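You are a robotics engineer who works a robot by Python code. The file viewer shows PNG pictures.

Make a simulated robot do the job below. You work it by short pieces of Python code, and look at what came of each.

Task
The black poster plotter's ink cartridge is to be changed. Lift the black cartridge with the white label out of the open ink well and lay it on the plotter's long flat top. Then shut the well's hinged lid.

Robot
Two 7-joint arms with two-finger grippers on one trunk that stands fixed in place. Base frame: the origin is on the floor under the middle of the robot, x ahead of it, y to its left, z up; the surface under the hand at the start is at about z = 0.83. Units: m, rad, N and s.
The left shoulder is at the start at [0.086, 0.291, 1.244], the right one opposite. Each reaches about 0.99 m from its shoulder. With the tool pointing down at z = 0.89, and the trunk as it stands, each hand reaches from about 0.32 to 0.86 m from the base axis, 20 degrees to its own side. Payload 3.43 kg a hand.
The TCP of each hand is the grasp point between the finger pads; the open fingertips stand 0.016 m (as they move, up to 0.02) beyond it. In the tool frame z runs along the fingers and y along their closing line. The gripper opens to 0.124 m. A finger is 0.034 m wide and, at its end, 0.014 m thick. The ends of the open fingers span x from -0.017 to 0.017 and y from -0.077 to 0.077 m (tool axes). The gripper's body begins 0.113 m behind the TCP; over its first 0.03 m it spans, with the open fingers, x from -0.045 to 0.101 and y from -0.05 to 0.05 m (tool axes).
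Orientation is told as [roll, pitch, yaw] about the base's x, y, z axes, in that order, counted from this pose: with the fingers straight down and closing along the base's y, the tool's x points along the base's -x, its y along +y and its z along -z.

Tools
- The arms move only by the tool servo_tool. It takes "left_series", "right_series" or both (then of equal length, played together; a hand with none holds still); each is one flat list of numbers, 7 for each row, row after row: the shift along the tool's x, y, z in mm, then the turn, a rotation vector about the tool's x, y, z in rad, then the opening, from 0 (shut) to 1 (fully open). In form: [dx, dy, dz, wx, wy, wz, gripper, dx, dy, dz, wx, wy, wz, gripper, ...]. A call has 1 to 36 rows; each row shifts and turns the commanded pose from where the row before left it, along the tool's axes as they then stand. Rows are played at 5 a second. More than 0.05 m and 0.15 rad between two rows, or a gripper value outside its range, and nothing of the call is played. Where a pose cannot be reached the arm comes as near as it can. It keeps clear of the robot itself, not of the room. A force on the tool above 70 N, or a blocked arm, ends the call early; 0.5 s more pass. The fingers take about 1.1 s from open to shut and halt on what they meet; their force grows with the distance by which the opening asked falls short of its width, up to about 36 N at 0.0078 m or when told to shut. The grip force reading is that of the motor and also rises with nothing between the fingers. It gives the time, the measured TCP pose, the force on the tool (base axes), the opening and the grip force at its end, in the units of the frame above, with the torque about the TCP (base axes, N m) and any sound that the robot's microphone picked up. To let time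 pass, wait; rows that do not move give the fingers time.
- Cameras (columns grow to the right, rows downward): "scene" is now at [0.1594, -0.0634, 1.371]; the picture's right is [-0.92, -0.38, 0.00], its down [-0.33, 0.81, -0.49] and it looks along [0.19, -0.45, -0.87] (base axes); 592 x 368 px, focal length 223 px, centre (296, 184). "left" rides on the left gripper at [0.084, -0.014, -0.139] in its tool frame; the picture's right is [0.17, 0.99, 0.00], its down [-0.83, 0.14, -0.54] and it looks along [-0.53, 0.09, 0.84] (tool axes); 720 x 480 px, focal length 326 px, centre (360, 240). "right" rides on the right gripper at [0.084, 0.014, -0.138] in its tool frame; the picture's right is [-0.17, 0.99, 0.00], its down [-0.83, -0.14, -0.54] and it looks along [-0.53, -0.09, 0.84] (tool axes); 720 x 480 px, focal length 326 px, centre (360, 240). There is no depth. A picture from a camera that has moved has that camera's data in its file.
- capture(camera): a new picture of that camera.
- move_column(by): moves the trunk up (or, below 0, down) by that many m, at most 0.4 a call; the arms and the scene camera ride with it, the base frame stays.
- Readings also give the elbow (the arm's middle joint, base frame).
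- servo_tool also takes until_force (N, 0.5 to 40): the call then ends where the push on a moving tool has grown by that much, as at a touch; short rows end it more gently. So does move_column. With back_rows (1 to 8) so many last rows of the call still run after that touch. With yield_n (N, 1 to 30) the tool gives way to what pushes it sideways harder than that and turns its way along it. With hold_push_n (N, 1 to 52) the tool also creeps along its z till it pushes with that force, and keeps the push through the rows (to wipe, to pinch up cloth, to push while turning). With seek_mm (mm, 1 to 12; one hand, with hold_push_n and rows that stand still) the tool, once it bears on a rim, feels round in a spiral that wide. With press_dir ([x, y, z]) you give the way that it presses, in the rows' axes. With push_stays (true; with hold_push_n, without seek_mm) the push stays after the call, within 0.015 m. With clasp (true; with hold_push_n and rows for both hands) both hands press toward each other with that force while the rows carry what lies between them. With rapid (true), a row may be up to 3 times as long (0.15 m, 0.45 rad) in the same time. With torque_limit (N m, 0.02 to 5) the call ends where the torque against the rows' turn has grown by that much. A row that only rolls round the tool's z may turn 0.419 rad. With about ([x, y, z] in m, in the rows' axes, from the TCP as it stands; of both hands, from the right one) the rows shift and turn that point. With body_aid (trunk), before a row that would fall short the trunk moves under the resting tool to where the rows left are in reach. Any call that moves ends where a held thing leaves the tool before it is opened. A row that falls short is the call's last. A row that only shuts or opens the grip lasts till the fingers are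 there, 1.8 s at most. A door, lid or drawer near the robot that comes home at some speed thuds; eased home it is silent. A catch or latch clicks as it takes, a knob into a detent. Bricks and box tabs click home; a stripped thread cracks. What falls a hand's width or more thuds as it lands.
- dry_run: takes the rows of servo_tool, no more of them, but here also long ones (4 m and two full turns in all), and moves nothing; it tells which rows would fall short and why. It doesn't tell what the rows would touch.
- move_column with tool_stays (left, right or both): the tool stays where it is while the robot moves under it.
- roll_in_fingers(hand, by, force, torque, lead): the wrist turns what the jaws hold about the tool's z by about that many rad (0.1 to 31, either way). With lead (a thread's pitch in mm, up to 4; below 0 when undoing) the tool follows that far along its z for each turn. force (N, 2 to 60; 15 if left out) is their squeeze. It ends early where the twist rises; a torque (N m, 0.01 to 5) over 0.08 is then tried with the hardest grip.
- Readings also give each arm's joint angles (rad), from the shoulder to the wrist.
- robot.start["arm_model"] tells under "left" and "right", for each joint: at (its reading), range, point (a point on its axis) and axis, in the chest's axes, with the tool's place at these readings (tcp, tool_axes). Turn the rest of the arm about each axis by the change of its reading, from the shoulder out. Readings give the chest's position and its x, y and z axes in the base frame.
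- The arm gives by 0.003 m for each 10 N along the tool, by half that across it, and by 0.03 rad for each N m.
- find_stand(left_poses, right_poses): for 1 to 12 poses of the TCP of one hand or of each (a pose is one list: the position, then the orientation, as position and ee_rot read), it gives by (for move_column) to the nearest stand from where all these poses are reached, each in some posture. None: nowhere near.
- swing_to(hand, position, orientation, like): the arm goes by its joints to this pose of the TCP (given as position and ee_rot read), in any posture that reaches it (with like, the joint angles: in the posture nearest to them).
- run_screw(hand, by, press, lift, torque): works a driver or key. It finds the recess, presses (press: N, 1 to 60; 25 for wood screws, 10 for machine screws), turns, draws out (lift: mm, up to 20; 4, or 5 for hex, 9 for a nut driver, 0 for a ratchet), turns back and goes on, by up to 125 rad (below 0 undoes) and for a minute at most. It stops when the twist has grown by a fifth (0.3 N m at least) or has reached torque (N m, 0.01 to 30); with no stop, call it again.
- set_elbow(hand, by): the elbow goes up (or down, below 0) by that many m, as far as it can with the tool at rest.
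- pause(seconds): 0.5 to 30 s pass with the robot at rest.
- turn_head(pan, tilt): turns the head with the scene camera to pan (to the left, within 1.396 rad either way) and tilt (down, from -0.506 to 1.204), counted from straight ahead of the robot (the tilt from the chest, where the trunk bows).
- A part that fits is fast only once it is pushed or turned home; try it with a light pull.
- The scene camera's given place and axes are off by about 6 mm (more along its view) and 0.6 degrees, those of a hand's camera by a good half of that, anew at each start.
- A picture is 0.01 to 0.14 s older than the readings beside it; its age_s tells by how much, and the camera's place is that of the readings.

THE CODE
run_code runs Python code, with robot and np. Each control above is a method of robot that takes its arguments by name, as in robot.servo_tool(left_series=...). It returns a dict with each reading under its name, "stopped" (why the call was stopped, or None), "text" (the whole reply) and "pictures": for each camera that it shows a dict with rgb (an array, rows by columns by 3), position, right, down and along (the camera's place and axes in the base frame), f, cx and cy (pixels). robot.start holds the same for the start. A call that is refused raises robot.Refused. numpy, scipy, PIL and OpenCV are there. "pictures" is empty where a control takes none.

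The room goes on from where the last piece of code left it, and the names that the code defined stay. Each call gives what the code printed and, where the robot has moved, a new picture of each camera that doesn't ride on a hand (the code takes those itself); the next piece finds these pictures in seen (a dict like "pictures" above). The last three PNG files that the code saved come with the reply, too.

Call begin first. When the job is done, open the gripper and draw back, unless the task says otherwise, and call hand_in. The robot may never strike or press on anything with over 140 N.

Request:
begin()

```text
The code runs in /workdir/runs/start0.
time: 0.0
left_position: [0.4338, -0.0075, 1.1714]
left_ee_rot: [0.0, 0.0, 0.0]
left_force: [1.1, -0.3, 0.4]
left_torque: [0.0, 0.03, -0.01]
left_finger_gap: 0.1241
left_finger_force: 0.1
left_joint angles: [2.943, 0.045, -1.775, 1.796, -1.19, 0.771, -2.896]
left_elbow: [0.351, 0.2774, 1.5256]
right_position: [0.3819, -0.5083, 1.11]
right_ee_rot: [-0.001, 0.0, 0.001]
right_force: [0.5, 0.2, -0.6]
right_torque: [0.0, -0.01, 0.02]
right_finger_gap: 0.1239
right_finger_force: 0.0
right_joint angles: [0.559, 2.15, 0.161, 2.197, -1.337, 0.564, 2.307]
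right_elbow: [0.1154, -0.6081, 1.4603]
trunk travel left (down, up): [-0.4, 0.191]
chest position: [0.0685, 0.0008, 1.2549]
chest axes: [[0.8586, 0.0, -0.5127], [0.0, 1.0, 0.0], [0.5127, 0.0, 0.8586]]
head pan, tilt: [-1.178, 1.059]
at 0 s; pictures: scene
```

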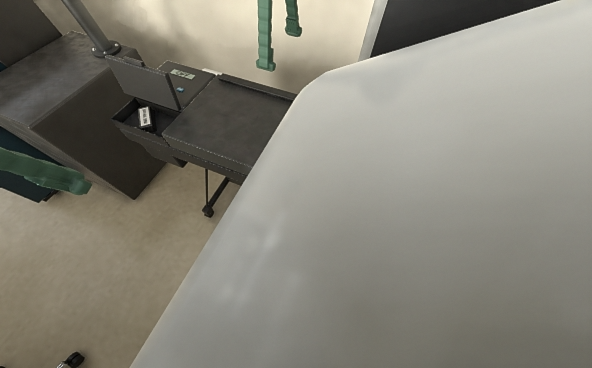

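```python
from PIL import Image
print(robot.start.keys())
def save(p,name,scale=1):
    im=Image.fromarray(np.asarray(p['rgb']).astype(np.uint8))
    if scale!=1: im=im.resize((int(im.width*scale),int(im.height*scale)),Image.LANCZOS)
    im.save(name)
P={}
for c in ['scene','left','right']:
    r=robot.capture(camera=c)
    p=r['pictures'][c]; P[c]=p
    print(c,{k:v for k,v in p.items() if k!='rgb'})
    save(p,c+'.png',2 if c=='scene' else 1.5)
print(r['text'])
print(robot.start['arm_model'])
```

```text
dict_keys(['stopped', 'text', 'time', 'left_position', 'left_ee_rot', 'left_force', 'left_torque', 'left_finger_gap', 'left_finger_force', 'left_joint angles', 'left_elbow', 'right_position', 'right_ee_rot', 'right_force', 'right_torque', 'right_finger_gap', 'right_finger_force', 'right_joint angles', 'right_elbow', 'trunk travel left (down, up)', 'chest position', 'chest axes', 'head pan, tilt', 'pictures', 'arm_model'])
scene {'position': array([ 0.1594, -0.0634,  1.371 ]), 'right': array([-0.9237, -0.3832,  0.    ]), 'down': array([-0.3343,  0.8057, -0.4889]), 'along': array([ 0.1873, -0.4516, -0.8723]), 'f': 223.4, 'cx': 296.0, 'cy': 184.0, 'age_s': 0.051}
left {'position': array([ 0.3509, -0.0189,  1.3105]), 'right': array([-0.165 ,  0.9863,  0.001 ]), 'down': array([0.8304, 0.1384, 0.5398]), 'along': array([ 0.5322,  0.09  , -0.8419]), 'f': 325.5, 'cx': 360.0, 'cy': 240.0, 'age_s': 0.023}
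right {'position': array([ 0.2982, -0.493 ,  1.2473]), 'right': array([ 0.1645,  0.9864, -0.0015]), 'down': array([ 0.8306, -0.1378,  0.5396]), 'along': array([ 0.532 , -0.0901, -0.8419]), 'f': 325.5, 'cx': 360.0, 'cy': 240.0, 'age_s': 0.048}
taken
{'left': {'at': [2.9421, 0.04485, -1.7757, 1.79629, -1.18962, 0.77178, -2.89498], 'range': [[-1.15192, 2.96706], [-0.40143, 2.56563], [-2.56563, 2.56563], [0.03491, 2.51327], [-1.46608, 1.46608], [-2.00713, 2.00713], [-3.00197, 3.00197]], 'point': [[0.02, 0.216, 0.0], [0.02, 0.291, 0.0], [0.0428, 0.2961, 0.113], [0.1028, 0.2768, 0.3769], [0.1541, 0.0064, 0.3481], [0.2302, -0.0073, 0.3265], [0.2584, -0.0073, 0.2793]], 'axis': [[0.0, -1.0, 0.0], [-0.9802, 0.0, 0.1981], [-0.1979, -0.0449, -0.9792], [0.9579, 0.2032, -0.2029], [-0.2394, 0.1749, -0.955], [0.2091, 0.9699, 0.1252], [-0.5125, -0.0003, 0.8587]], 'slides': [False, False, False, False, False, False, False], 'tcp': [0.3558, -0.0072, 0.1162], 'tool_axes': [[-0.8587, -0.0004, -0.5125], [-0.0005, 1.0, 0.0001], [0.5125, 0.0003, -0.8587]]}, 'right': {'at': [0.55851, 2.1499, 0.16144, 2.19667, -1.33675, 0.56304, 2.30767], 'range': [[-1.15192, 2.96706], [-0.40143, 2.56563], [-2.56563, 2.56563], [0.03491, 2.51327], [-1.46608, 1.46608], [-2.00713, 2.00713], [-3.00197, 3.00197]], 'point': [[0.02, -0.2161, 0.0], [0.02, -0.291, 0.0], [-0.0135, -0.3876, 0.0536], [-0.067, -0.6102, 0.199], [0.1572, -0.4759, 0.2903], [0.2167, -0.5077, 0.2468], [0.2449, -0.5077, 0.1996]], 'axis': [[0.0, -1.0, 0.0], [-0.848, 0.0, -0.53], [-0.29, -0.837, 0.4641], [-0.5741, 0.5402, 0.6154], [0.2135, -0.6268, 0.7494], [0.6358, 0.6715, 0.3806], [0.5133, 0.0004, -0.8582]], 'slides': [False, False, False, False, False, False, False], 'tcp': [0.3425, -0.5076, 0.0366], 'tool_axes': [[-0.8582, 0.0007, -0.5133], [0.0004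, 1.0, 0.0007], [0.5133, 0.0004, -0.8582]]}}
at 0 s; pictures: scene.png, left.png, right.png
```

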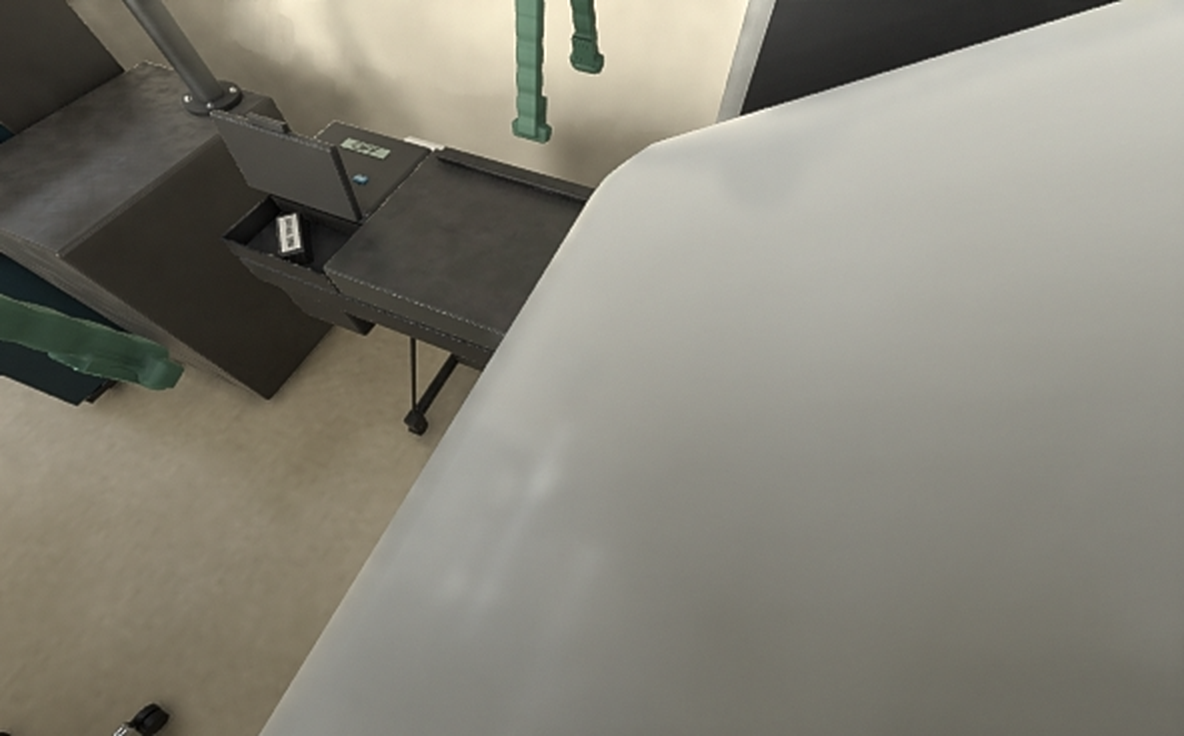

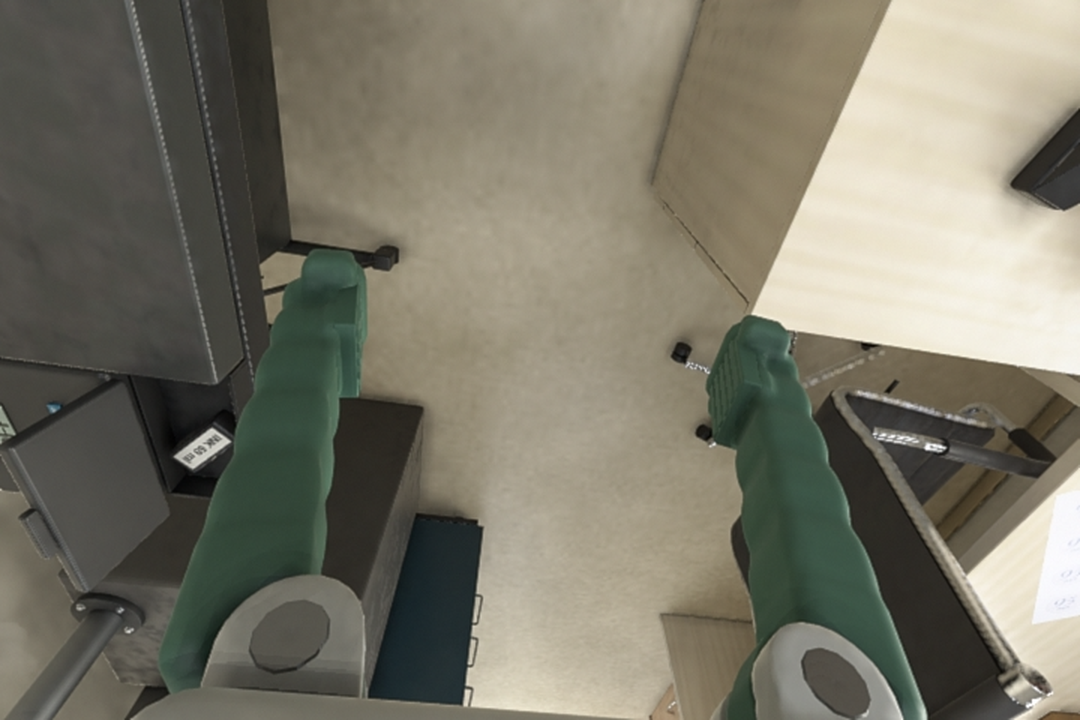

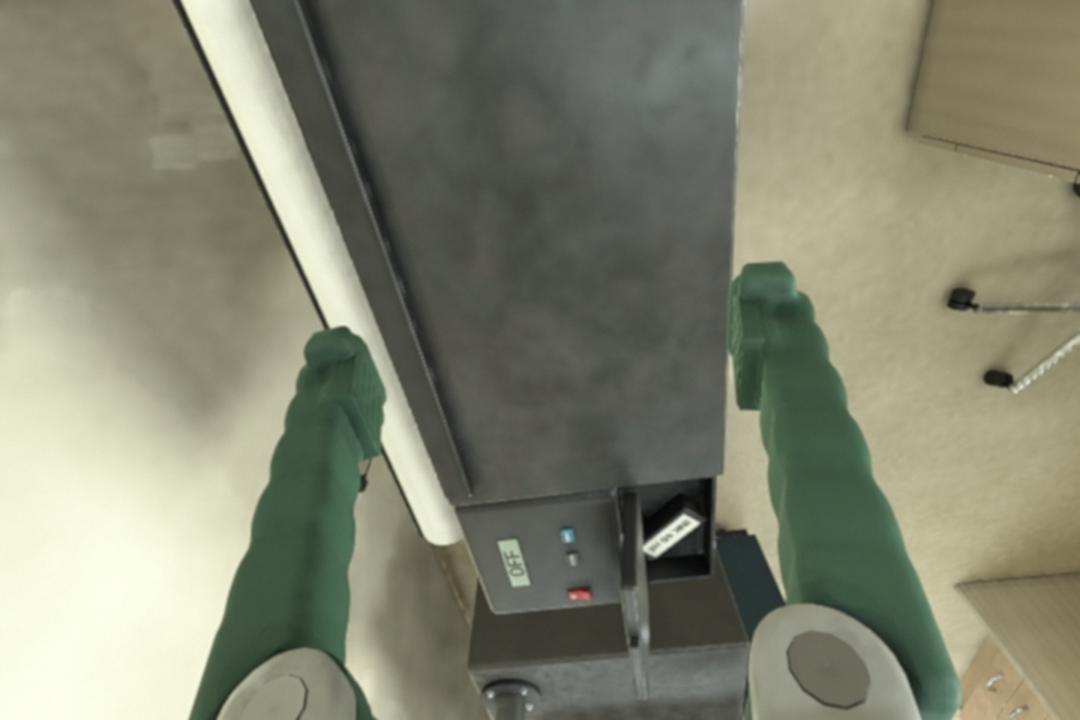

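```python
from scipy.spatial.transform import Rotation as Rot
def ray(p,u,v):
    d=np.array(p['along'])+np.array(p['right'])*(u-p['cx'])/p['f']+np.array(p['down'])*(v-p['cy'])/p['f']
    return np.array(p['position']),d/np.linalg.norm(d)
def tri(obs):
    A=np.zeros((3,3));b=np.zeros(3);rs=[]
    for p,u,v in obs:
        o,d=ray(p,u,v);M=np.eye(3)-np.outer(d,d);A+=M;b+=M@o;rs.append((o,d))
    x=np.linalg.solve(A,b)
    return x,[round(float(np.linalg.norm(np.cross(x-o,d))),4) for o,d in rs]
def onz(p,u,v,z):
    o,d=ray(p,u,v);return o+d*(z-o[2])/d[2]
def proj(p,x):
    d=np.array(x)-p['position'];z=d@p['along']
    return np.array([p['cx']+p['f']*(d@p['right'])/z,p['cy']+p['f']*(d@p['down'])/z])
def crop(p,name,box,scale=4,gamma=1.0):
    a=np.asarray(p['rgb']).astype(float)/255
    a=(a**gamma*255).astype(np.uint8)
    im=Image.fromarray(a).crop(box)
    im=im.resize((int(im.width*scale),int(im.height*scale)),Image.BICUBIC);im.save(name)
np.set_printoptions(precision=4,suppress=True)
print('label',tri([(P['scene'],145,117),(P['left'],203/1.5,449/1.5),(P['right'],672/1.5,535/1.5)]))
print('top corner',tri([(P['scene'],163,134),(P['left'],217/1.5,383/1.5),(P['right'],722/1.5,472/1.5)]))
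print('blue',tri([(P['scene'],180,90),(P['left'],54/1.5,407/1.5),(P['right'],568/1.5,535/1.5)]))
print('lid near top corner',tri([(P['scene'],168,74),(P['left'],2/1.5,447/1.5)]))
print('lid far top corner',tri([(P['scene'],105,56),(P['left'],82/1.5,592/1.5)]))
r=robot.turn_head(pan=-0.55,tilt=0.65)
print(r['text'])
```

```text
label (array([ 0.8923, -0.4069,  0.7997]), [0.0097, 0.0045, 0.0054])
top corner (array([ 0.7513, -0.351 ,  0.8253]), [0.0085, 0.004, 0.005])
blue (array([ 0.8162, -0.5437,  0.8375]), [0.007, 0.0012, 0.0075])
lid near top corner (array([ 0.787 , -0.5113,  0.9268]), [0.0049, 0.0049])
lid far top corner (array([ 1.0144, -0.4917,  0.9442]), [0.0059, 0.0059])
time: 1.4
left_position: [0.4338, -0.0075, 1.1714]
left_ee_rot: [0.0, 0.0, 0.0]
left_force: [0.2, -0.2, -0.7]
left_torque: [0.03, 0.01, 0.01]
left_finger_gap: 0.1241
left_finger_force: 0.0
left_joint angles: [2.943, 0.045, -1.775, 1.796, -1.19, 0.771, -2.896]
left_elbow: [0.351, 0.2774, 1.5256]
right_position: [0.3819, -0.5083, 1.11]
right_ee_rot: [-0.001, 0.0, 0.001]
right_force: [-0.6, 0.8, 0.7]
right_torque: [0.04, -0.02, 0.02]
right_finger_gap: 0.1239
right_finger_force: 0.1
right_joint angles: [0.559, 2.15, 0.161, 2.197, -1.337, 0.564, 2.307]
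right_elbow: [0.1154, -0.6081, 1.4603]
trunk travel left (down, up): [-0.4, 0.191]
chest position: [0.0685, 0.0008, 1.2549]
chest axes: [[0.8586, 0.0, -0.5127], [0.0, 1.0, 0.0], [0.5127, 0.0, 0.8586]]
head pan, tilt: [-0.55, 0.648]
at 1 s; pictures: scene
```

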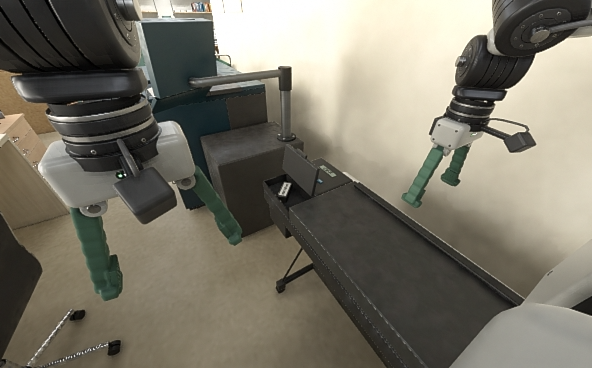

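```python
R0=np.diag([-1.,1,-1])
def rpy2R(rpy): return Rot.from_euler('xyz',rpy).as_matrix()@R0
def R2rpy(R): return Rot.from_matrix(R@R0).as_euler('xyz')
last=r
grip={'left':1.0,'right':1.0}
def pose(h):
    return np.array(last[h+'_position']),rpy2R(last[h+'_ee_rot'])
def rows_between(p0,Ra,p1,Rb,g,step=0.03,rstep=0.1,n=None):
    rv=Rot.from_matrix(Ra.T@Rb).as_rotvec()
    if n is None: n=max(1,int(np.ceil(max(np.linalg.norm(p1-p0)/step,np.linalg.norm(rv)/rstep))))
    rows=[];R=Ra.copy()
    for i in range(n):
        d=R.T@((p1-p0)/n)*1000
        rows+=list(d)+list(rv/n)+[g]
        R=R@Rot.from_rotvec(rv/n).as_matrix()
    return [float(x) for x in rows]
def show(r,h='right'):
    print('t',r['time'],'stop',r['stopped'],'pos',r[h+'_position'],'rot',r[h+'_ee_rot'],'F',r[h+'_force'],'T',r[h+'_torque'],'gap',r[h+'_finger_gap'],'gf',r[h+'_finger_force'],'\n  q',r[h+'_joint angles'],'elb',r[h+'_elbow'],'chest',r.get('chest position'))
    known=('time','left_','right_','trunk travel','chest','head pan')
    for l in r['text'].split('\n'):
        if not l.startswith(known): print('  >>',l)
def go(h,p,R=None,g=None,step=0.03,rstep=0.1,dry=False,**kw):
    global last
    p0,Ra=pose(h)
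    if R is None:R=Ra
    elif np.array(R).shape==(3,): R=rpy2R(R)
    if g is None:g=grip[h]
    rows=rows_between(p0,Ra,np.array(p,float),R,g,step,rstep)
    if dry:
        r=robot.dry_run(**{h+'_series':rows});print(r['text']);return r
    grip[h]=g
    r=robot.servo_tool(**{h+'_series':rows},**kw);last=r;show(r,h);return r
def cap(c,name=None,scale=1.5):
    p=robot.capture(camera=c)['pictures'][c]
    if name: save(p,name,scale)
    return p
go('right',[0.66,-0.40,1.10],[0,0,0],dry=True)
for z in [0.80,0.9]:
  for pitch in [0,-0.3,-0.5]:
    r_=robot.find_stand(right_poses=[[0.88,-0.41,z,0,pitch,0.0]]);print(z,pitch,r_['text'])
```

```text
right hand would fall short: row 10 (row 10: joint 2, 5 at its end (1 is at the shoulder); short by 0.01 m and 0.0 rad; another posture of the arm reaches the last pose; with body_aid the robot looks for a place from which the rows are in reach)
0.8 0 by: None
0.8 -0.3 by: -0.3
0.8 -0.5 by: -0.3
0.9 0 by: None
0.9 -0.3 by: -0.2
0.9 -0.5 by: -0.3
at 1 s; pictures: scene
```

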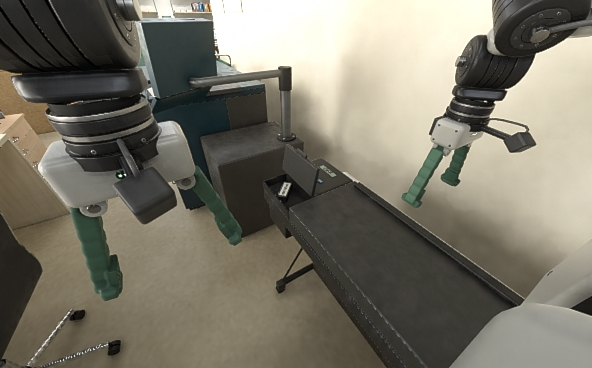

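```python
rr=go('right',[0.62,-0.41,1.06],[0,-0.15,0],dry=True)
if 'fall short' not in rr['text']:
    go('right',[0.62,-0.41,1.06],[0,-0.15,0])
    A=cap('right','right.png')
```

```text
every row is in reach
t 3.8 stop None pos [0.6196, -0.4084, 1.0607] rot [0.003, -0.147, -0.002] F [-0.3, -0.7, 0.5] T [0.01, -0.01, -0.04] gap 0.1239 gf 0.0 
  q [-0.237, 2.435, 0.684, 1.702, -1.082, 0.421, 2.456] elb [0.3184, -0.5249, 1.4418] chest [0.0693, -0.0001, 1.2534]
  >> right joints allow a turn about the tool's z of: [0.524, -5.585]
at 4 s; pictures: scene, right.png
```

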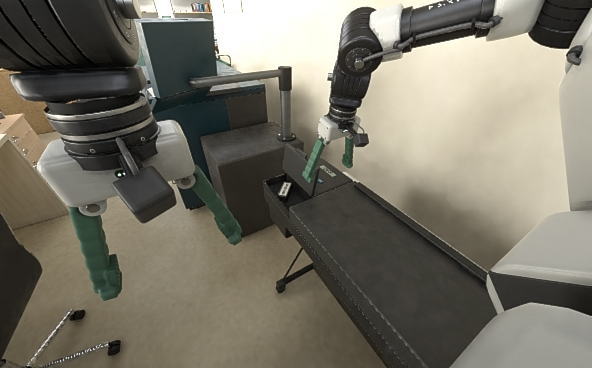

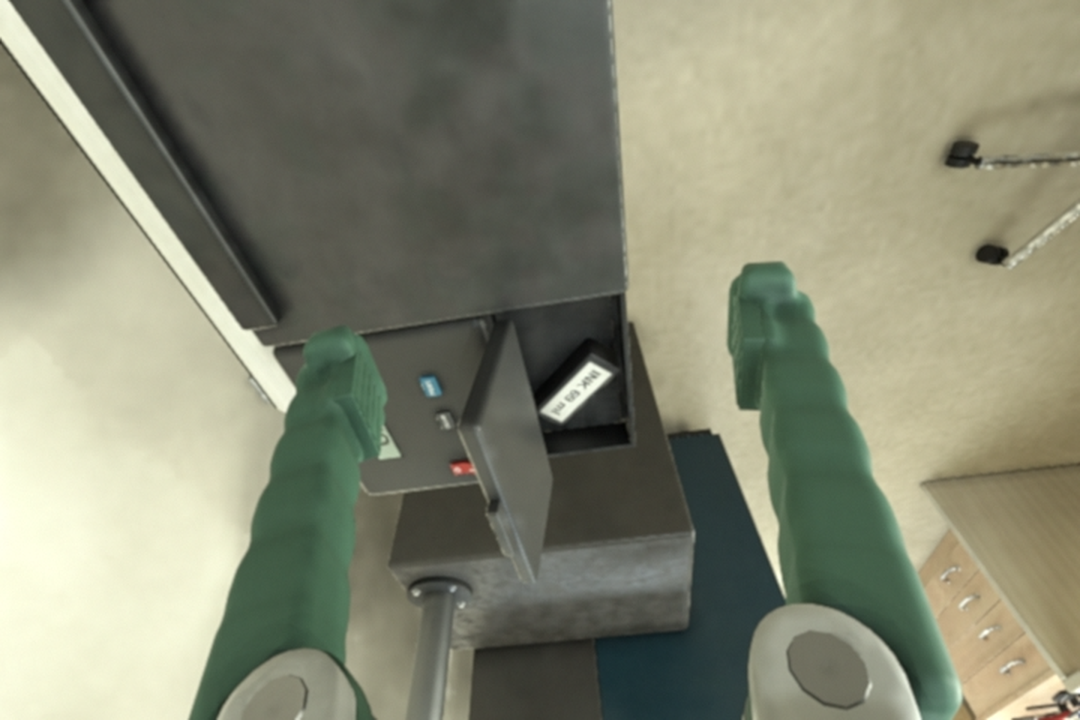

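```python
for tgt,rp in [([0.76,-0.33,1.0],[0,-0.3,-0.3]),([0.74,-0.33,1.0],[0,-0.2,-0.3]),([0.78,-0.33,1.02],[0,-0.35,-0.3])]:
    go('right',tgt,rp,dry=True)
crop(A,'c1.png',(270,180,470,400),5,0.7)
```

```text
right hand would fall short: row 6 (row 6: joint 2, 5 at its end (1 is at the shoulder); short by 0.029 m and 0.052 rad; another posture of the arm reaches the last pose; with body_aid the robot looks for a place from which the rows are in reach)
right hand would fall short: row 5, 6 (row 5: joint 2, 5 at its end (1 is at the shoulder); short by 0.005 m and 0.017 rad; another posture of the arm reaches the last pose; with body_aid the robot looks for a place from which the rows are in reach)
right hand would fall short: row 6, 7 (row 6: joint 2, 5 at its end (1 is at the shoulder); short by 0.011 m and 0.017 rad; another posture of the arm reaches the last pose; with body_aid the robot looks for a place from which the rows are in reach)
at 4 s; pictures: scene, c1.png
```

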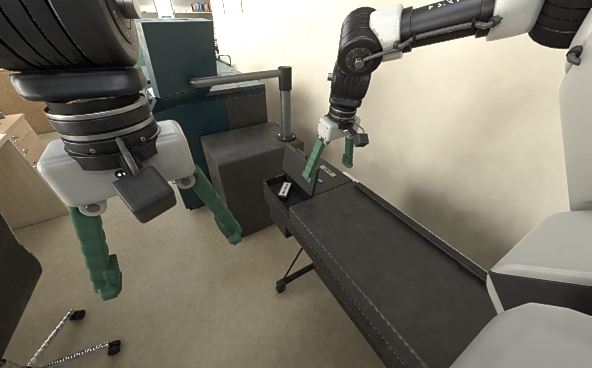

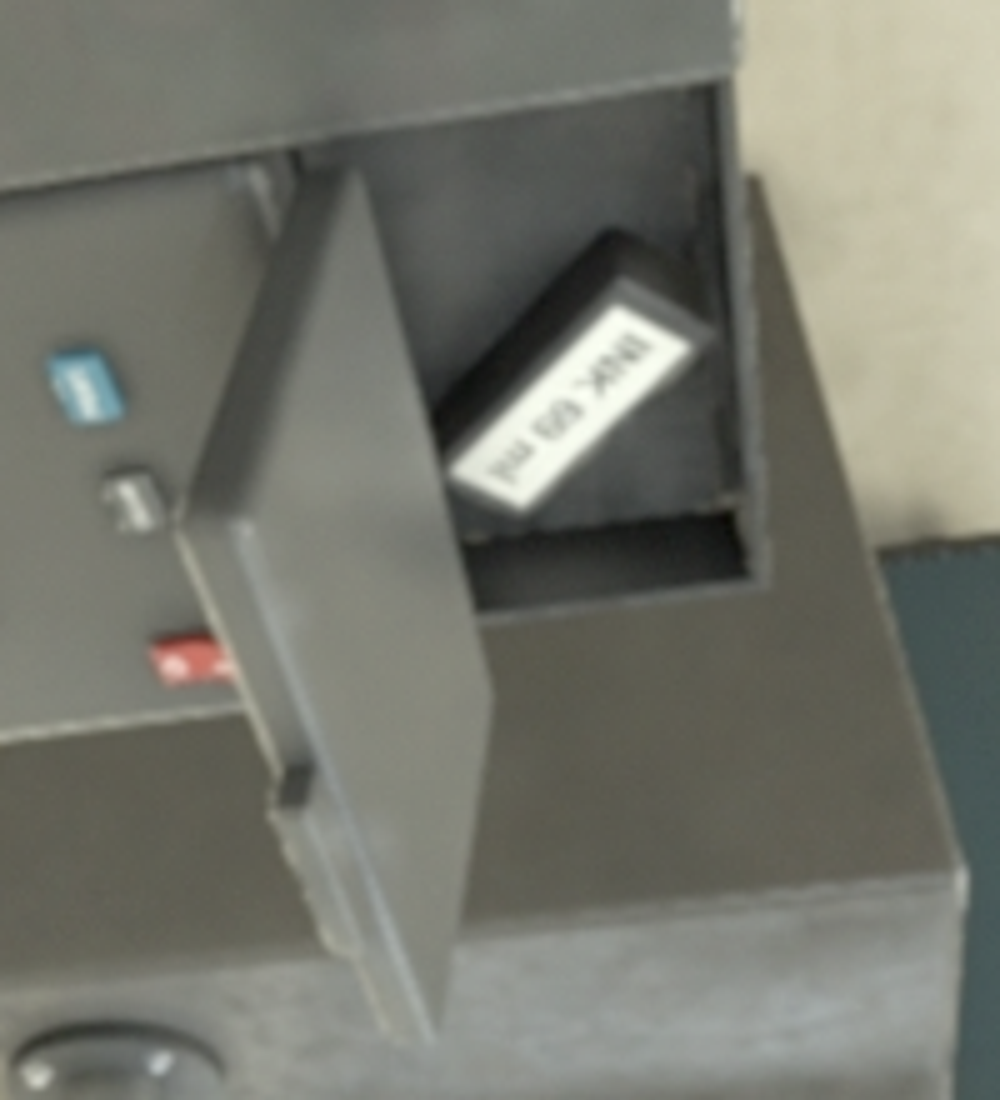

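```python
AM=robot.start['arm_model']
def fk(h,q,chest=None,axes=None,full=False):
    m=AM[h]
    if chest is None: chest=np.array(last['chest position']);axes=np.array(last['chest axes'])
    R=np.eye(3);t=np.zeros(3);pts=[]
    for i in range(7):
        a=np.array(m['axis'][i]);a/=np.linalg.norm(a);p=np.array(m['point'][i])
        pts.append(R@p+t)
        Ri=Rot.from_rotvec(a*(q[i]-m['at'][i])).as_matrix()
        t=t+R@(p-Ri@p);R=R@Ri
    tcp=R@np.array(m['tcp'])+t;T=R@np.array(m['tool_axes']).T
    C=np.array(axes).T
    if full: return C@tcp+chest,C@T,np.array([C@p+chest for p in pts])
    return C@tcp+chest,C@T
print(last['chest axes'])
a,b,c=fk('right',last['right_joint angles'],full=True);print(a,R2rpy(b));print(c)
for x in [0.84,0.88]:
  for pitch in [-0.1,-0.2,-0.3,-0.45,-0.6,-0.75]:
    out=[]
    for yaw in [0,-0.6]:
        r_=robot.find_stand(right_poses=[[x,-0.41,0.79,0,pitch,yaw]]);out.append(r_['text'])
    print(x,pitch,out)
```

```text
[[0.8583, 0.0001, -0.5132], [-0.0001, 1.0, 0.0], [0.5132, 0.0, 0.8583]]
[ 0.6205 -0.4097  1.0614] [ 0.0034 -0.1465 -0.0026]
[[ 0.0865 -0.2162  1.2431]
 [ 0.0865 -0.2911  1.2431]
 [ 0.148  -0.366   1.3058]
 [ 0.3184 -0.5255  1.444 ]
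 [ 0.5489 -0.3897  1.3726]
 [ 0.5847 -0.4104  1.3037]
 [ 0.5927 -0.4103  1.2493]]
0.84 -0.1 ['by: -0.3', 'by: -0.3']
0.84 -0.2 ['by: -0.3', 'by: -0.3']
0.84 -0.3 ['by: -0.3', 'by: -0.3']
0.84 -0.45 ['by: -0.3', 'by: -0.3']
0.84 -0.6 ['by: -0.2', 'by: -0.3']
0.84 -0.75 ['by: -0.2', 'by: -0.2']
0.88 -0.1 ['by: None', 'by: None']
0.88 -0.2 ['by: -0.3', 'by: -0.3']
0.88 -0.3 ['by: -0.3', 'by: -0.3']
0.88 -0.45 ['by: -0.3', 'by: -0.3']
0.88 -0.6 ['by: -0.3', 'by: -0.4']
0.88 -0.75 ['by: -0.3', 'by: -0.3']
at 4 s; pictures: scene
```

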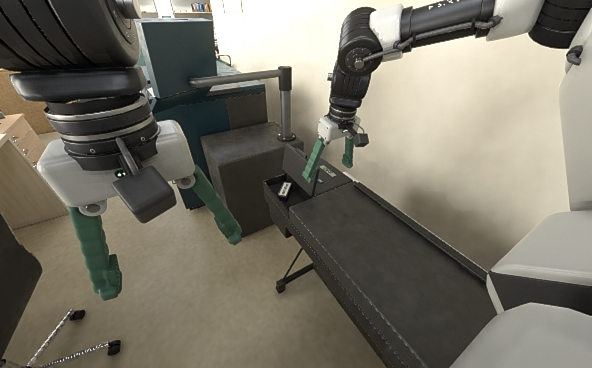

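```python
print('desk corner',onz(P['left'],750/1.5,315/1.5,0.74),onz(P['left'],888/1.5,0,0.74),'thing',onz(P['left'],1012/1.5,185/1.5,0.76))
r=robot.move_column(by=-0.1,tool_stays='right');last=r;print(r['text'])
```

```text
desk corner [0.5972 0.3021 0.74  ] [0.2599 0.2992 0.74  ] thing [0.3908 0.51   0.76  ]
time: 5.9
left_position: [0.4345, -0.0069, 1.0712]
left_ee_rot: [0.0, 0.0, 0.0]
left_force: [0.3, 0.5, -0.1]
left_torque: [-0.02, 0.0, -0.04]
left_finger_gap: 0.1241
left_finger_force: 0.1
left_joint angles: [2.88, 0.058, -1.578, 1.82, -1.408, 0.67, -2.896]
left_elbow: [0.3987, 0.2817, 1.3969]
right_position: [0.6199, -0.4101, 1.0616]
right_ee_rot: [0.002, -0.149, -0.002]
right_force: [0.0, 0.3, -2.3]
right_torque: [0.01, 0.0, -0.01]
right_finger_gap: 0.1239
right_finger_force: 0.1
right_joint angles: [-0.005, 2.452, 0.733, 1.658, -1.253, 0.56, 2.377]
right_elbow: [0.3052, -0.5168, 1.3888]
trunk travel left (down, up): [-0.3, 0.291]
chest position: [0.0863, 0.0001, 1.1619]
chest axes: [[0.8127, 0.0, -0.5826], [0.0, 1.0, 0.0], [0.5826, 0.0, 0.8127]]
head pan, tilt: [-0.55, 0.648]
at 6 s; pictures: scene
```

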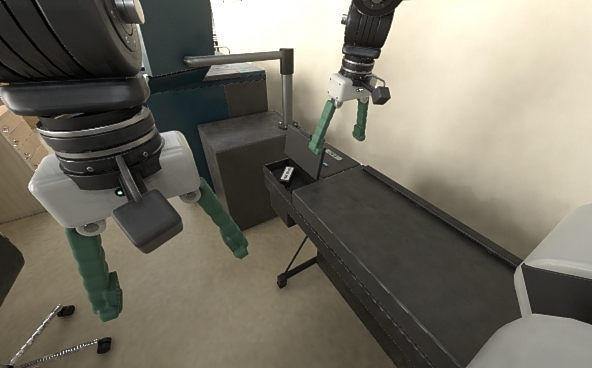

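```python
from scipy.optimize import least_squares
def chest_at(by):
    k=-by/0.1
    th=0.539+0.083*k
    c=np.array([0.0693+0.017*k,0,1.2534-0.0915*k])
    ax=np.array([[np.cos(th),0,-np.sin(th)],[0,1,0],[np.sin(th),0,np.cos(th)]])
    return c,ax
def ik(h,p,R,q0,chest=None,axes=None,w=0.002):
    rng=np.array(AM[h]['range']);q0=np.clip(q0,rng[:,0]+0.021,rng[:,1]-0.021)
    def f(q):
        a,b=fk(h,q,chest,axes)
        return np.r_[a-p,0.3*Rot.from_matrix(b@R.T).as_rotvec(),w*(q-q0)]
    s=least_squares(f,q0,bounds=(rng[:,0]+0.02,rng[:,1]-0.02),max_nfev=60)
    return s.x,np.linalg.norm(f(s.x)[:6])
L=cap('left','left.png')
crop(P['left'],'c1.png',(80,230,200,350),8,0.7)
crop(P['right'],'c2.png',(390,300,510,420),8,0.7)
for u,v in [(615,303),(697,345),(520,513),(450,468)]:
    print(onz(A,270+u/5-0.5,180+v/5-0.5,0.80))
```

```text
[ 0.8556 -0.3902  0.8   ]
[ 0.8783 -0.3659  0.8   ]
[ 0.947  -0.4329  0.8   ]
[ 0.9196 -0.4534  0.8   ]
at 6 s; pictures: left.png, c1.png, c2.png
```

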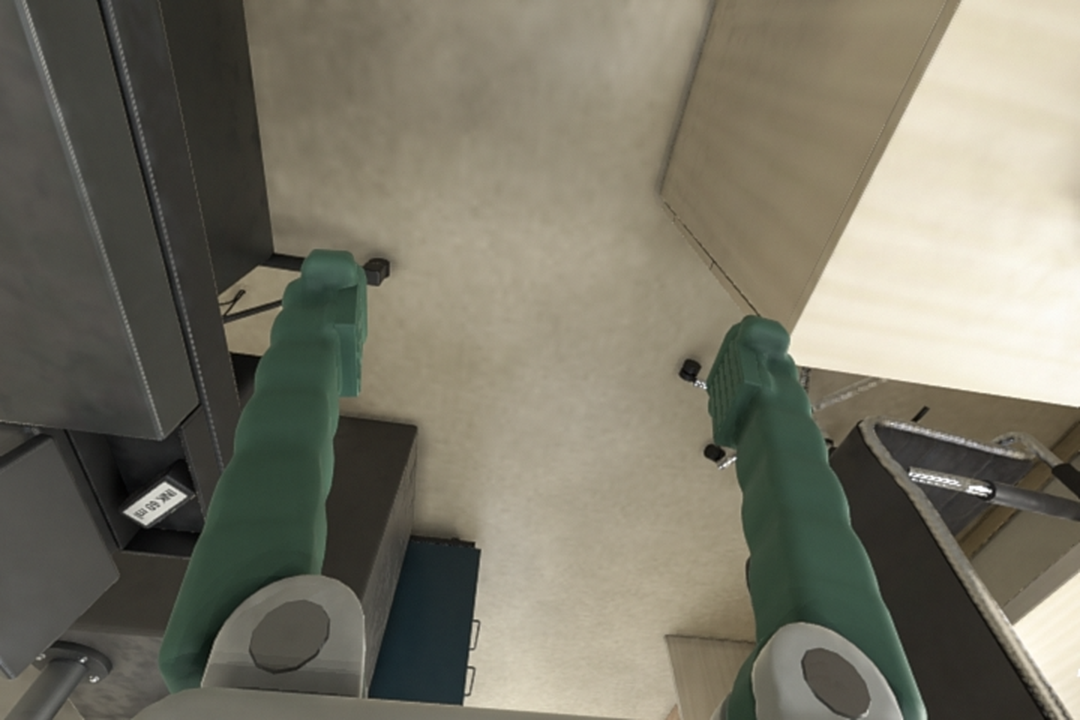

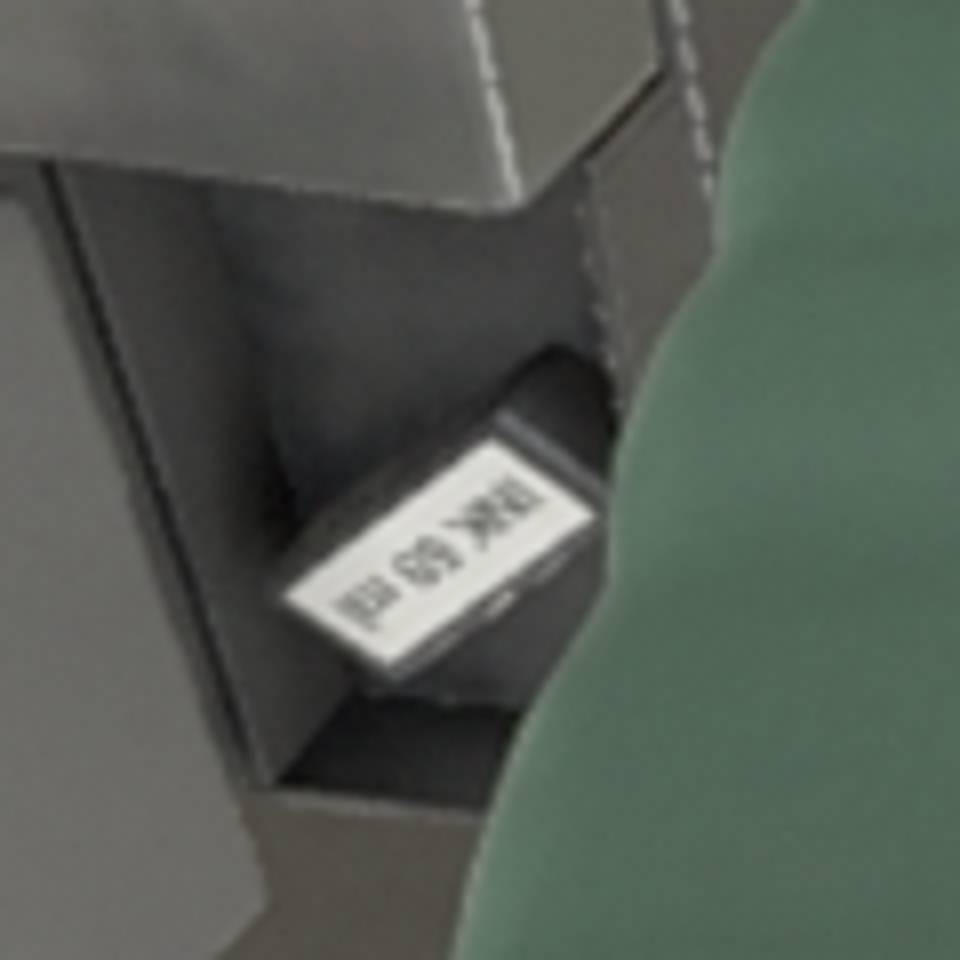

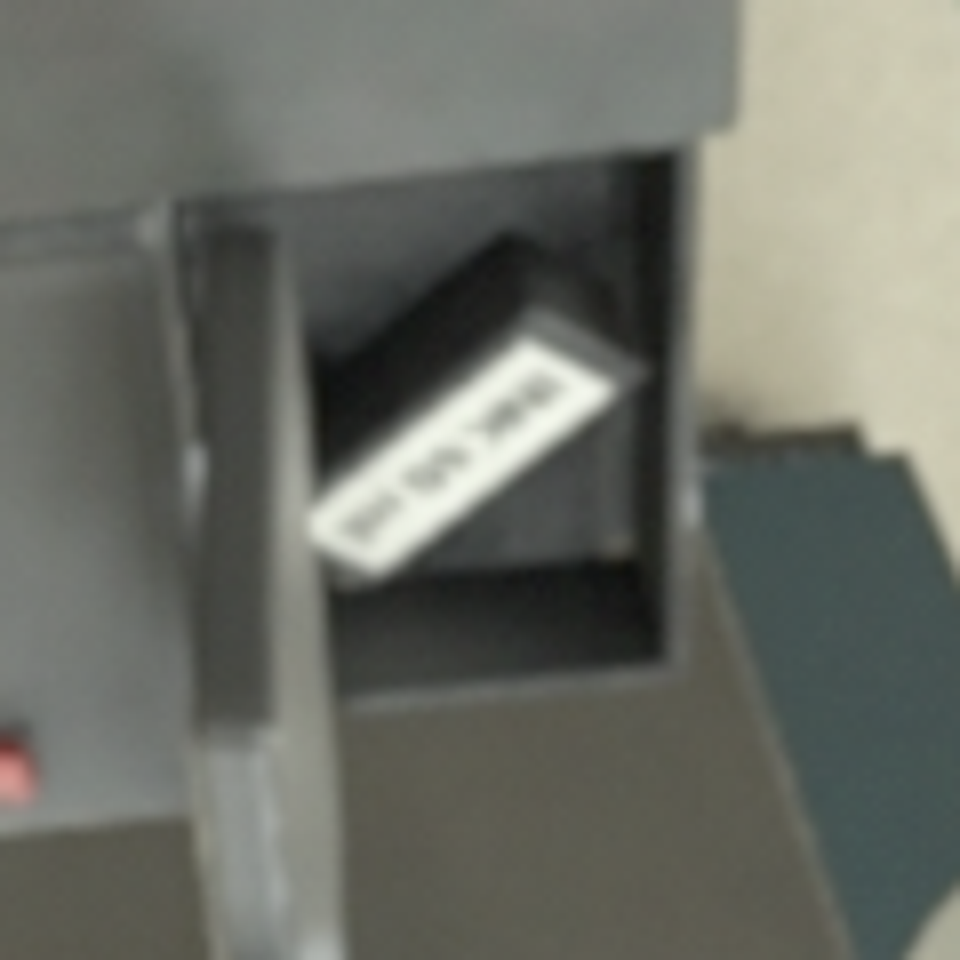

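```python
def cA(u,v): return (A,270+u/5-0.5,180+v/5-0.5)
def cL(u,v): return (P['left'],80+u/8-0.5,230+v/8-0.5)
def cR(u,v): return (P['right'],390+u/8-0.5,300+v/8-0.5)
pts={'l1':[cA(615,303),cL(490,435),cR(527,335)],'l2':[cA(697,345),cL(598,517),cR(618,385)],'l3':[cA(520,513),cL(388,668),cR(375,578)],'l4':[cA(450,468),cL(282,598),cR(303,528)],
'bot1':[cA(612,228),cL(555,345),cR(512,232)],'topcorner':[cA(735,72),cL(520,208),cR(735,125)],
'wellfar_l':[cA(765,585),cR(680,675)],
'lidtop_near_in':[cA(245,522),(P['left'],2/1.5,447/1.5),cR(272,728)],
'lidbot_far':[cA(492,705),cL(267,905)],'lidbot_near':[cA(355,170),(P['left'],125/1.5,380/1.5),cR(278,232)],'lidtop_far':[cA(435,1040),(P['left'],82/1.5,592/1.5)]}
for k,o in pts.items(): print(k,tri(o))
print('far right rim',onz(*cL(270,785),0.80),onz(*cL(270,785),0.79))
rs=np.random.RandomState(0)
rng=np.array(AM['right']['range'])
for by in [-0.3,-0.4]:
  c,ax=chest_at(by)
  for lean in [0.2,0.3,0.45,0.6]:
    R=rpy2R([0,-lean,-0.76]);sols=[]
    for t in range(8):
        q0=np.array(last['right_joint angles']) if t==0 else rs.uniform(rng[:,0],rng[:,1])
        q,e=ik('right',np.array([0.89,-0.40,0.785]),R,q0,c,ax)
        if e<0.003 or t==0:
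            pp=fk('right',q,c,ax,True)[2]
            print(by,lean,t,round(e,4),q.round(2),'elb',pp[3].round(2),'wr',pp[5].round(2))
```

```text
l1 (array([ 0.8557, -0.3896,  0.7983]), [0.0011, 0.0017, 0.0008])
l2 (array([ 0.8784, -0.3661,  0.7991]), [0.0006, 0.0009, 0.0004])
l3 (array([ 0.9453, -0.4322,  0.8004]), [0.0011, 0.0023, 0.0014])
l4 (array([ 0.9171, -0.4514,  0.8031]), [0.0017, 0.0009, 0.0014])
bot1 (array([ 0.848 , -0.3869,  0.7708]), [0.001, 0.0019, 0.0012])
topcorner (array([ 0.7576, -0.3502,  0.8259]), [0.0019, 0.0021, 0.0016])
wellfar_l (array([ 0.9946, -0.3502,  0.8076]), [0.0002, 0.0002])
lidtop_near_in (array([ 0.7557, -0.4737,  0.9615]), [0.0018, 0.0014, 0.0007])
lidbot_far (array([ 1.0006, -0.4529,  0.8379]), [0.0021, 0.0021])
lidbot_near (array([ 0.7657, -0.4534,  0.833 ]), [0.0011, 0.0029, 0.0022])
lidtop_far (array([ 0.9906, -0.4741,  0.9631]), [0.0005, 0.0005])
far right rim [ 0.9957 -0.4731  0.8   ] [ 1.0084 -0.482   0.79  ]
-0.3 0.2 0 0.0879 [-0.57  2.55  1.53  1.   -1.43 -0.09  2.7 ] elb [ 0.46 -0.48  1.03] wr [ 0.75 -0.4   1.  ]
-0.3 0.2 6 0.0001 [ 2.18  0.12 -0.18  0.54  0.33 -1.79  0.37] elb [ 0.52 -0.33  0.93] wr [ 0.85 -0.37  1.03]
-0.3 0.2 7 0.0001 [ 2.16  0.13 -0.13  0.58  0.15 -1.8   0.53] elb [ 0.52 -0.34  0.92] wr [ 0.85 -0.37  1.03]
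-0.3 0.3 0 0.078 [-0.59  2.55  1.55  1.04 -1.43 -0.2   2.72] elb [ 0.46 -0.48  1.03] wr [ 0.75 -0.39  1.  ]
-0.3 0.3 2 0.0 [ 2.13  0.16  0.    0.66 -0.64 -1.8   1.22] elb [ 0.51 -0.35  0.91] wr [ 0.84 -0.35  1.02]
-0.3 0.3 3 0.0002 [ 2.71 -0.01  2.55  0.61  0.73  0.97 -1.83] elb [ 0.5  -0.3   1.07] wr [ 0.84 -0.35  1.02]
-0.3 0.3 4 0.0002 [ 2.71 -0.01  2.53  0.6   0.76  0.97 -1.81] elb [ 0.5  -0.31  1.07] wr [ 0.84 -0.35  1.02]
-0.3 0.3 5 0.0001 [ 2.06  0.15 -0.14  0.79 -0.04 -1.83  0.72] elb [ 0.51 -0.34  0.88] wr [ 0.84 -0.35  1.02]
-0.3 0.3 6 0.0001 [ 2.41 -0.01 -0.03  0.05  1.01 -1.36 -0.24] elb [ 0.52 -0.29  1.02] wr [ 0.84 -0.35  1.02]
-0.3 0.3 7 0.0002 [ 2.72 -0.01  2.55  0.61  0.73  0.97 -1.83] elb [ 0.5  -0.3   1.07] wr [ 0.84 -0.35  1.02]
-0.3 0.45 0 0.0652 [-0.62  2.55  1.59  1.11 -1.42 -0.36  2.76] elb [ 0.47 -0.48  1.02] wr [ 0.74 -0.37  0.99]
-0.3 0.45 1 0.0 [ 2.63 -0.21  1.95  0.71  1.08  0.5  -1.49] elb [ 0.51 -0.24  1.06] wr [ 0.81 -0.33  1.01]
-0.3 0.45 2 0.0 [ 1.96  0.19 -0.27  1.    0.07 -1.81  0.69] elb [ 0.5  -0.35  0.84] wr [ 0.81 -0.33  1.01]
-0.3 0.45 4 0.0001 [ 1.96  0.19 -0.3   0.99  0.19 -1.81  0.59] elb [ 0.5  -0.35  0.85] wr [ 0.81 -0.33  1.01]
-0.3 0.45 6 0.0001 [ 1.98  0.19 -0.4   0.95  0.49 -1.81  0.35] elb [ 0.5  -0.35  0.85] wr [ 0.81 -0.33  1.01]
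-0.3 0.45 7 0.0002 [ 2.59 -0.19  1.81  0.63  1.18  0.41 -1.37] elb [ 0.51 -0.25  1.05] wr [ 0.81 -0.33  1.01]
-0.3 0.6 0 0.0553 [-0.66  2.55  1.62  1.18 -1.41 -0.52  2.8 ] elb [ 0.47 -0.48  1.01] wr [ 0.73 -0.35  0.98]
-0.3 0.6 4 0.0 [ 2.01  0.2  -0.13  0.9  -1.15 -1.75  1.77] elb [ 0.5  -0.36  0.87] wr [ 0.79 -0.3   0.99]
-0.3 0.6 5 0.0004 [ 2.51  0.32 -1.57  0.71 -1.45 -0.48  2.65] elb [ 0.5  -0.38  1.02] wr [ 0.79 -0.3   0.99]
-0.3 0.6 6 0.0001 [ 2.42 -0.38  1.34  0.87  1.22  0.04 -1.3 ] elb [ 0.5  -0.18  1.  ] wr [ 0.79 -0.3   0.99]
-0.3 0.6 7 0.0001 [ 2.07  0.06 -0.51  0.71  1.45 -1.6  -0.48] elb [ 0.51 -0.3   0.88] wr [ 0.79 -0.3   0.99]
-0.4 0.2 0 0.0943 [-0.28  2.55  1.34  1.05 -1.45  0.09  2.75] elb [ 0.46 -0.48  1.  ] wr [ 0.75 -0.41  0.99]
-0.4 0.2 2 0.0001 [ 2.37  0.14 -0.02  0.59 -0.25 -1.94  0.85] elb [ 0.53 -0.34  0.88] wr [ 0.85 -0.37  1.03]
-0.4 0.3 0 0.0841 [-0.29  2.55  1.37  1.09 -1.45 -0.02  2.77] elb [ 0.46 -0.48  1.  ] wr [ 0.74 -0.39  0.99]
-0.4 0.3 1 0.0001 [ 2.33  0.13  0.08  0.69 -0.64 -1.96  1.18] elb [ 0.53 -0.35  0.86] wr [ 0.84 -0.35  1.02]
-0.4 0.45 0 0.0706 [-0.31  2.55  1.41  1.15 -1.45 -0.17  2.81] elb [ 0.46 -0.48  1.  ] wr [ 0.74 -0.37  0.98]
-0.4 0.45 3 0.0002 [ 2.35  0.13  0.16  0.62 -1.24 -1.99  1.73] elb [ 0.53 -0.34  0.87] wr [ 0.81 -0.33  1.01]
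-0.4 0.45 4 0.0001 [ 2.26  0.21 -0.59  0.88  0.83 -1.99  0.05] elb [ 0.53 -0.35  0.83] wr [ 0.81 -0.33  1.01]
-0.4 0.45 5 0.0003 [ 2.49 -0.01 -0.37  0.28  1.45 -1.62 -0.62] elb [ 0.53 -0.27  0.92] wr [ 0.81 -0.33  1.01]
-0.4 0.45 6 0.0004 [ 2.64 -0.07  0.21  0.05  1.44 -1.05 -0.67] elb [ 0.52 -0.27  0.98] wr [ 0.81 -0.33  1.01]
-0.4 0.45 7 0.0 [ 2.17  0.19 -0.25  1.02  0.02 -1.96  0.69] elb [ 0.52 -0.36  0.8 ] wr [ 0.81 -0.33  1.01]
-0.4 0.6 0 0.0599 [-0.33  2.55  1.43  1.22 -1.45 -0.33  2.86] elb [ 0.47 -0.48  0.99] wr [ 0.73 -0.35  0.97]
-0.4 0.6 2 0.0001 [ 2.59 -0.33  1.12  0.78  1.45 -0.08 -1.26] elb [ 0.52 -0.19  0.94] wr [ 0.79 -0.3   0.99]
-0.4 0.6 3 0.0001 [ 2.11  0.26 -0.47  1.17  0.33 -1.93  0.52] elb [ 0.51 -0.38  0.78] wr [ 0.79 -0.3   0.99]
-0.4 0.6 7 0.0 [ 2.16  0.28 -0.63  1.11  0.69 -1.95  0.25] elb [ 0.52 -0.38  0.79] wr [ 0.79 -0.3   0.99]
at 6 s; pictures: none, as the robot has not moved
```

```python
def ik2(h,p,R,q0,chest=None,axes=None,elb=1.02):
    rng=np.array(AM[h]['range']);q0=np.clip(q0,rng[:,0]+0.021,rng[:,1]-0.021)
    def f(q):
        a,b,pp=fk(h,q,chest,axes,True)
        m=np.minimum(q-rng[:,0],rng[:,1]-q)
        return np.r_[a-p,0.3*Rot.from_matrix(b@R.T).as_rotvec(),0.01*np.maximum(0,0.45-m),0.03*max(0,elb-pp[3][2])]
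    s=least_squares(f,q0,bounds=(rng[:,0]+0.02,rng[:,1]-0.02),max_nfev=50)
    return s.x,np.linalg.norm(f(s.x)[:6])
seeds=[[2.7,0.2,-2.3,0.6,-0.7,0.9,2.4],[2.7,0,2.3,0.6,0.7,0.9,-1.8],[2.2,0.1,-0.1,0.4,0.1,-1.6,0.5]]
for by in [-0.2,-0.25,-0.3]:
  c,ax=chest_at(by)
  for lean in [0.25,0.35,0.5]:
    R=rpy2R([0,-lean,-0.785])
    for t,s in enumerate(seeds):
        q,e=ik2('right',np.array([0.897,-0.408,0.788]),R,np.array(s),c,ax)
        pp=fk('right',q,c,ax,True)[2]
        print(by,lean,t,round(e,4),q.round(2),'elb',pp[3].round(2),'wr',pp[5].round(2))
```

```text
-0.2 0.25 0 0.0299 [ 2.4   0.11 -2.55  0.33 -1.07  0.69  2.82] elb [ 0.5  -0.31  1.08] wr [ 0.82 -0.37  1.02]
-0.2 0.25 1 0.0165 [ 2.41  0.07  2.55  0.35  0.78  0.96 -1.71] elb [ 0.5  -0.34  1.08] wr [ 0.83 -0.36  1.02]
-0.2 0.25 2 0.0004 [ 2.06  0.13 -0.14  0.36 -0.   -1.52  0.71] elb [ 0.5  -0.34  1.01] wr [ 0.85 -0.37  1.03]
-0.2 0.35 0 0.0159 [ 2.39  0.08 -2.55  0.32 -1.08  0.61  2.83] elb [ 0.5  -0.3   1.07] wr [ 0.82 -0.35  1.02]
-0.2 0.35 1 0.0008 [ 2.41  0.03  2.49  0.39  0.71  0.92 -1.73] elb [ 0.5  -0.32  1.08] wr [ 0.84 -0.35  1.02]
-0.2 0.35 2 0.0 [ 2.01  0.05 -0.18  0.43  0.65 -1.46  0.15] elb [ 0.5  -0.3   0.99] wr [ 0.84 -0.35  1.02]
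-0.2 0.5 0 0.0013 [ 2.37  0.09 -2.27  0.31 -1.17  0.24  2.72] elb [ 0.5  -0.3   1.07] wr [ 0.81 -0.33  1.  ]
-0.2 0.5 1 0.0002 [ 2.33 -0.14  1.75  0.46  1.07  0.38 -1.24] elb [ 0.5  -0.27  1.07] wr [ 0.81 -0.32  1.  ]
-0.2 0.5 2 0.0001 [ 1.98 -0.03 -0.09  0.47  1.06 -1.23 -0.23] elb [ 0.5  -0.28  0.98] wr [ 0.81 -0.32  1.  ]
-0.25 0.25 0 0.0275 [ 2.52  0.11 -2.55  0.36 -1.15  0.71  2.77] elb [ 0.51 -0.32  1.06] wr [ 0.82 -0.36  1.02]
-0.25 0.25 1 0.0133 [ 2.53  0.07  2.55  0.39  0.84  1.   -1.69] elb [ 0.51 -0.34  1.07] wr [ 0.84 -0.36  1.02]
-0.25 0.25 2 0.0 [ 2.15  0.09 -0.17  0.39  0.45 -1.6   0.3 ] elb [ 0.51 -0.32  0.98] wr [ 0.85 -0.37  1.03]
-0.25 0.35 0 0.0129 [ 2.51  0.08 -2.55  0.34 -1.15  0.64  2.78] elb [ 0.51 -0.3   1.06] wr [ 0.82 -0.35  1.02]
-0.25 0.35 1 0.0007 [ 2.53  0.02  2.41  0.42  0.86  0.91 -1.63] elb [ 0.51 -0.32  1.07] wr [ 0.84 -0.35  1.02]
-0.25 0.35 2 0.0 [ 2.13  0.04 -0.21  0.4   0.86 -1.52 -0.05] elb [ 0.51 -0.3   0.97] wr [ 0.84 -0.35  1.02]
-0.25 0.5 0 0.0003 [ 2.49  0.13 -2.16  0.4  -1.26  0.15  2.68] elb [ 0.51 -0.32  1.06] wr [ 0.81 -0.33  1.  ]
-0.25 0.5 1 0.0002 [ 2.47 -0.2   1.82  0.63  1.06  0.41 -1.37] elb [ 0.51 -0.24  1.06] wr [ 0.81 -0.32  1.  ]
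-0.25 0.5 2 0.0003 [ 2.05  0.   -0.24  0.54  1.16 -1.41 -0.29] elb [ 0.51 -0.28  0.94] wr [ 0.81 -0.32  1.  ]
-0.3 0.25 0 0.0275 [ 2.64  0.11 -2.55  0.38 -1.22  0.73  2.72] elb [ 0.51 -0.32  1.04] wr [ 0.82 -0.36  1.02]
-0.3 0.25 1 0.0125 [ 2.65  0.07  2.55  0.43  0.9   1.04 -1.67] elb [ 0.51 -0.33  1.05] wr [ 0.84 -0.36  1.02]
-0.3 0.25 2 0.0 [ 2.27  0.07 -0.21  0.34  0.65 -1.65  0.11] elb [ 0.52 -0.31  0.96] wr [ 0.85 -0.37  1.03]
-0.3 0.35 0 0.0124 [ 2.62  0.08 -2.55  0.36 -1.22  0.66  2.74] elb [ 0.51 -0.3   1.04] wr [ 0.82 -0.35  1.01]
-0.3 0.35 1 0.0006 [ 2.64  0.02  2.39  0.42  0.96  0.94 -1.57] elb [ 0.51 -0.32  1.05] wr [ 0.84 -0.35  1.02]
-0.3 0.35 2 0.0 [ 2.25  0.03 -0.26  0.36  0.99 -1.58 -0.17] elb [ 0.52 -0.3   0.95] wr [ 0.84 -0.35  1.02]
-0.3 0.5 0 0.0001 [ 2.62  0.15 -2.14  0.45 -1.32  0.15  2.67] elb [ 0.51 -0.32  1.05] wr [ 0.81 -0.32  1.  ]
-0.3 0.5 1 0.0002 [ 2.6  -0.22  1.86  0.7   1.08  0.46 -1.43] elb [ 0.51 -0.24  1.05] wr [ 0.81 -0.32  1.  ]
-0.3 0.5 2 0.0004 [ 2.14  0.04 -0.39  0.56  1.23 -1.58 -0.33] elb [ 0.52 -0.3   0.91] wr [ 0.81 -0.32  1.  ]
at 6 s; pictures: none, as the robot has not moved
```

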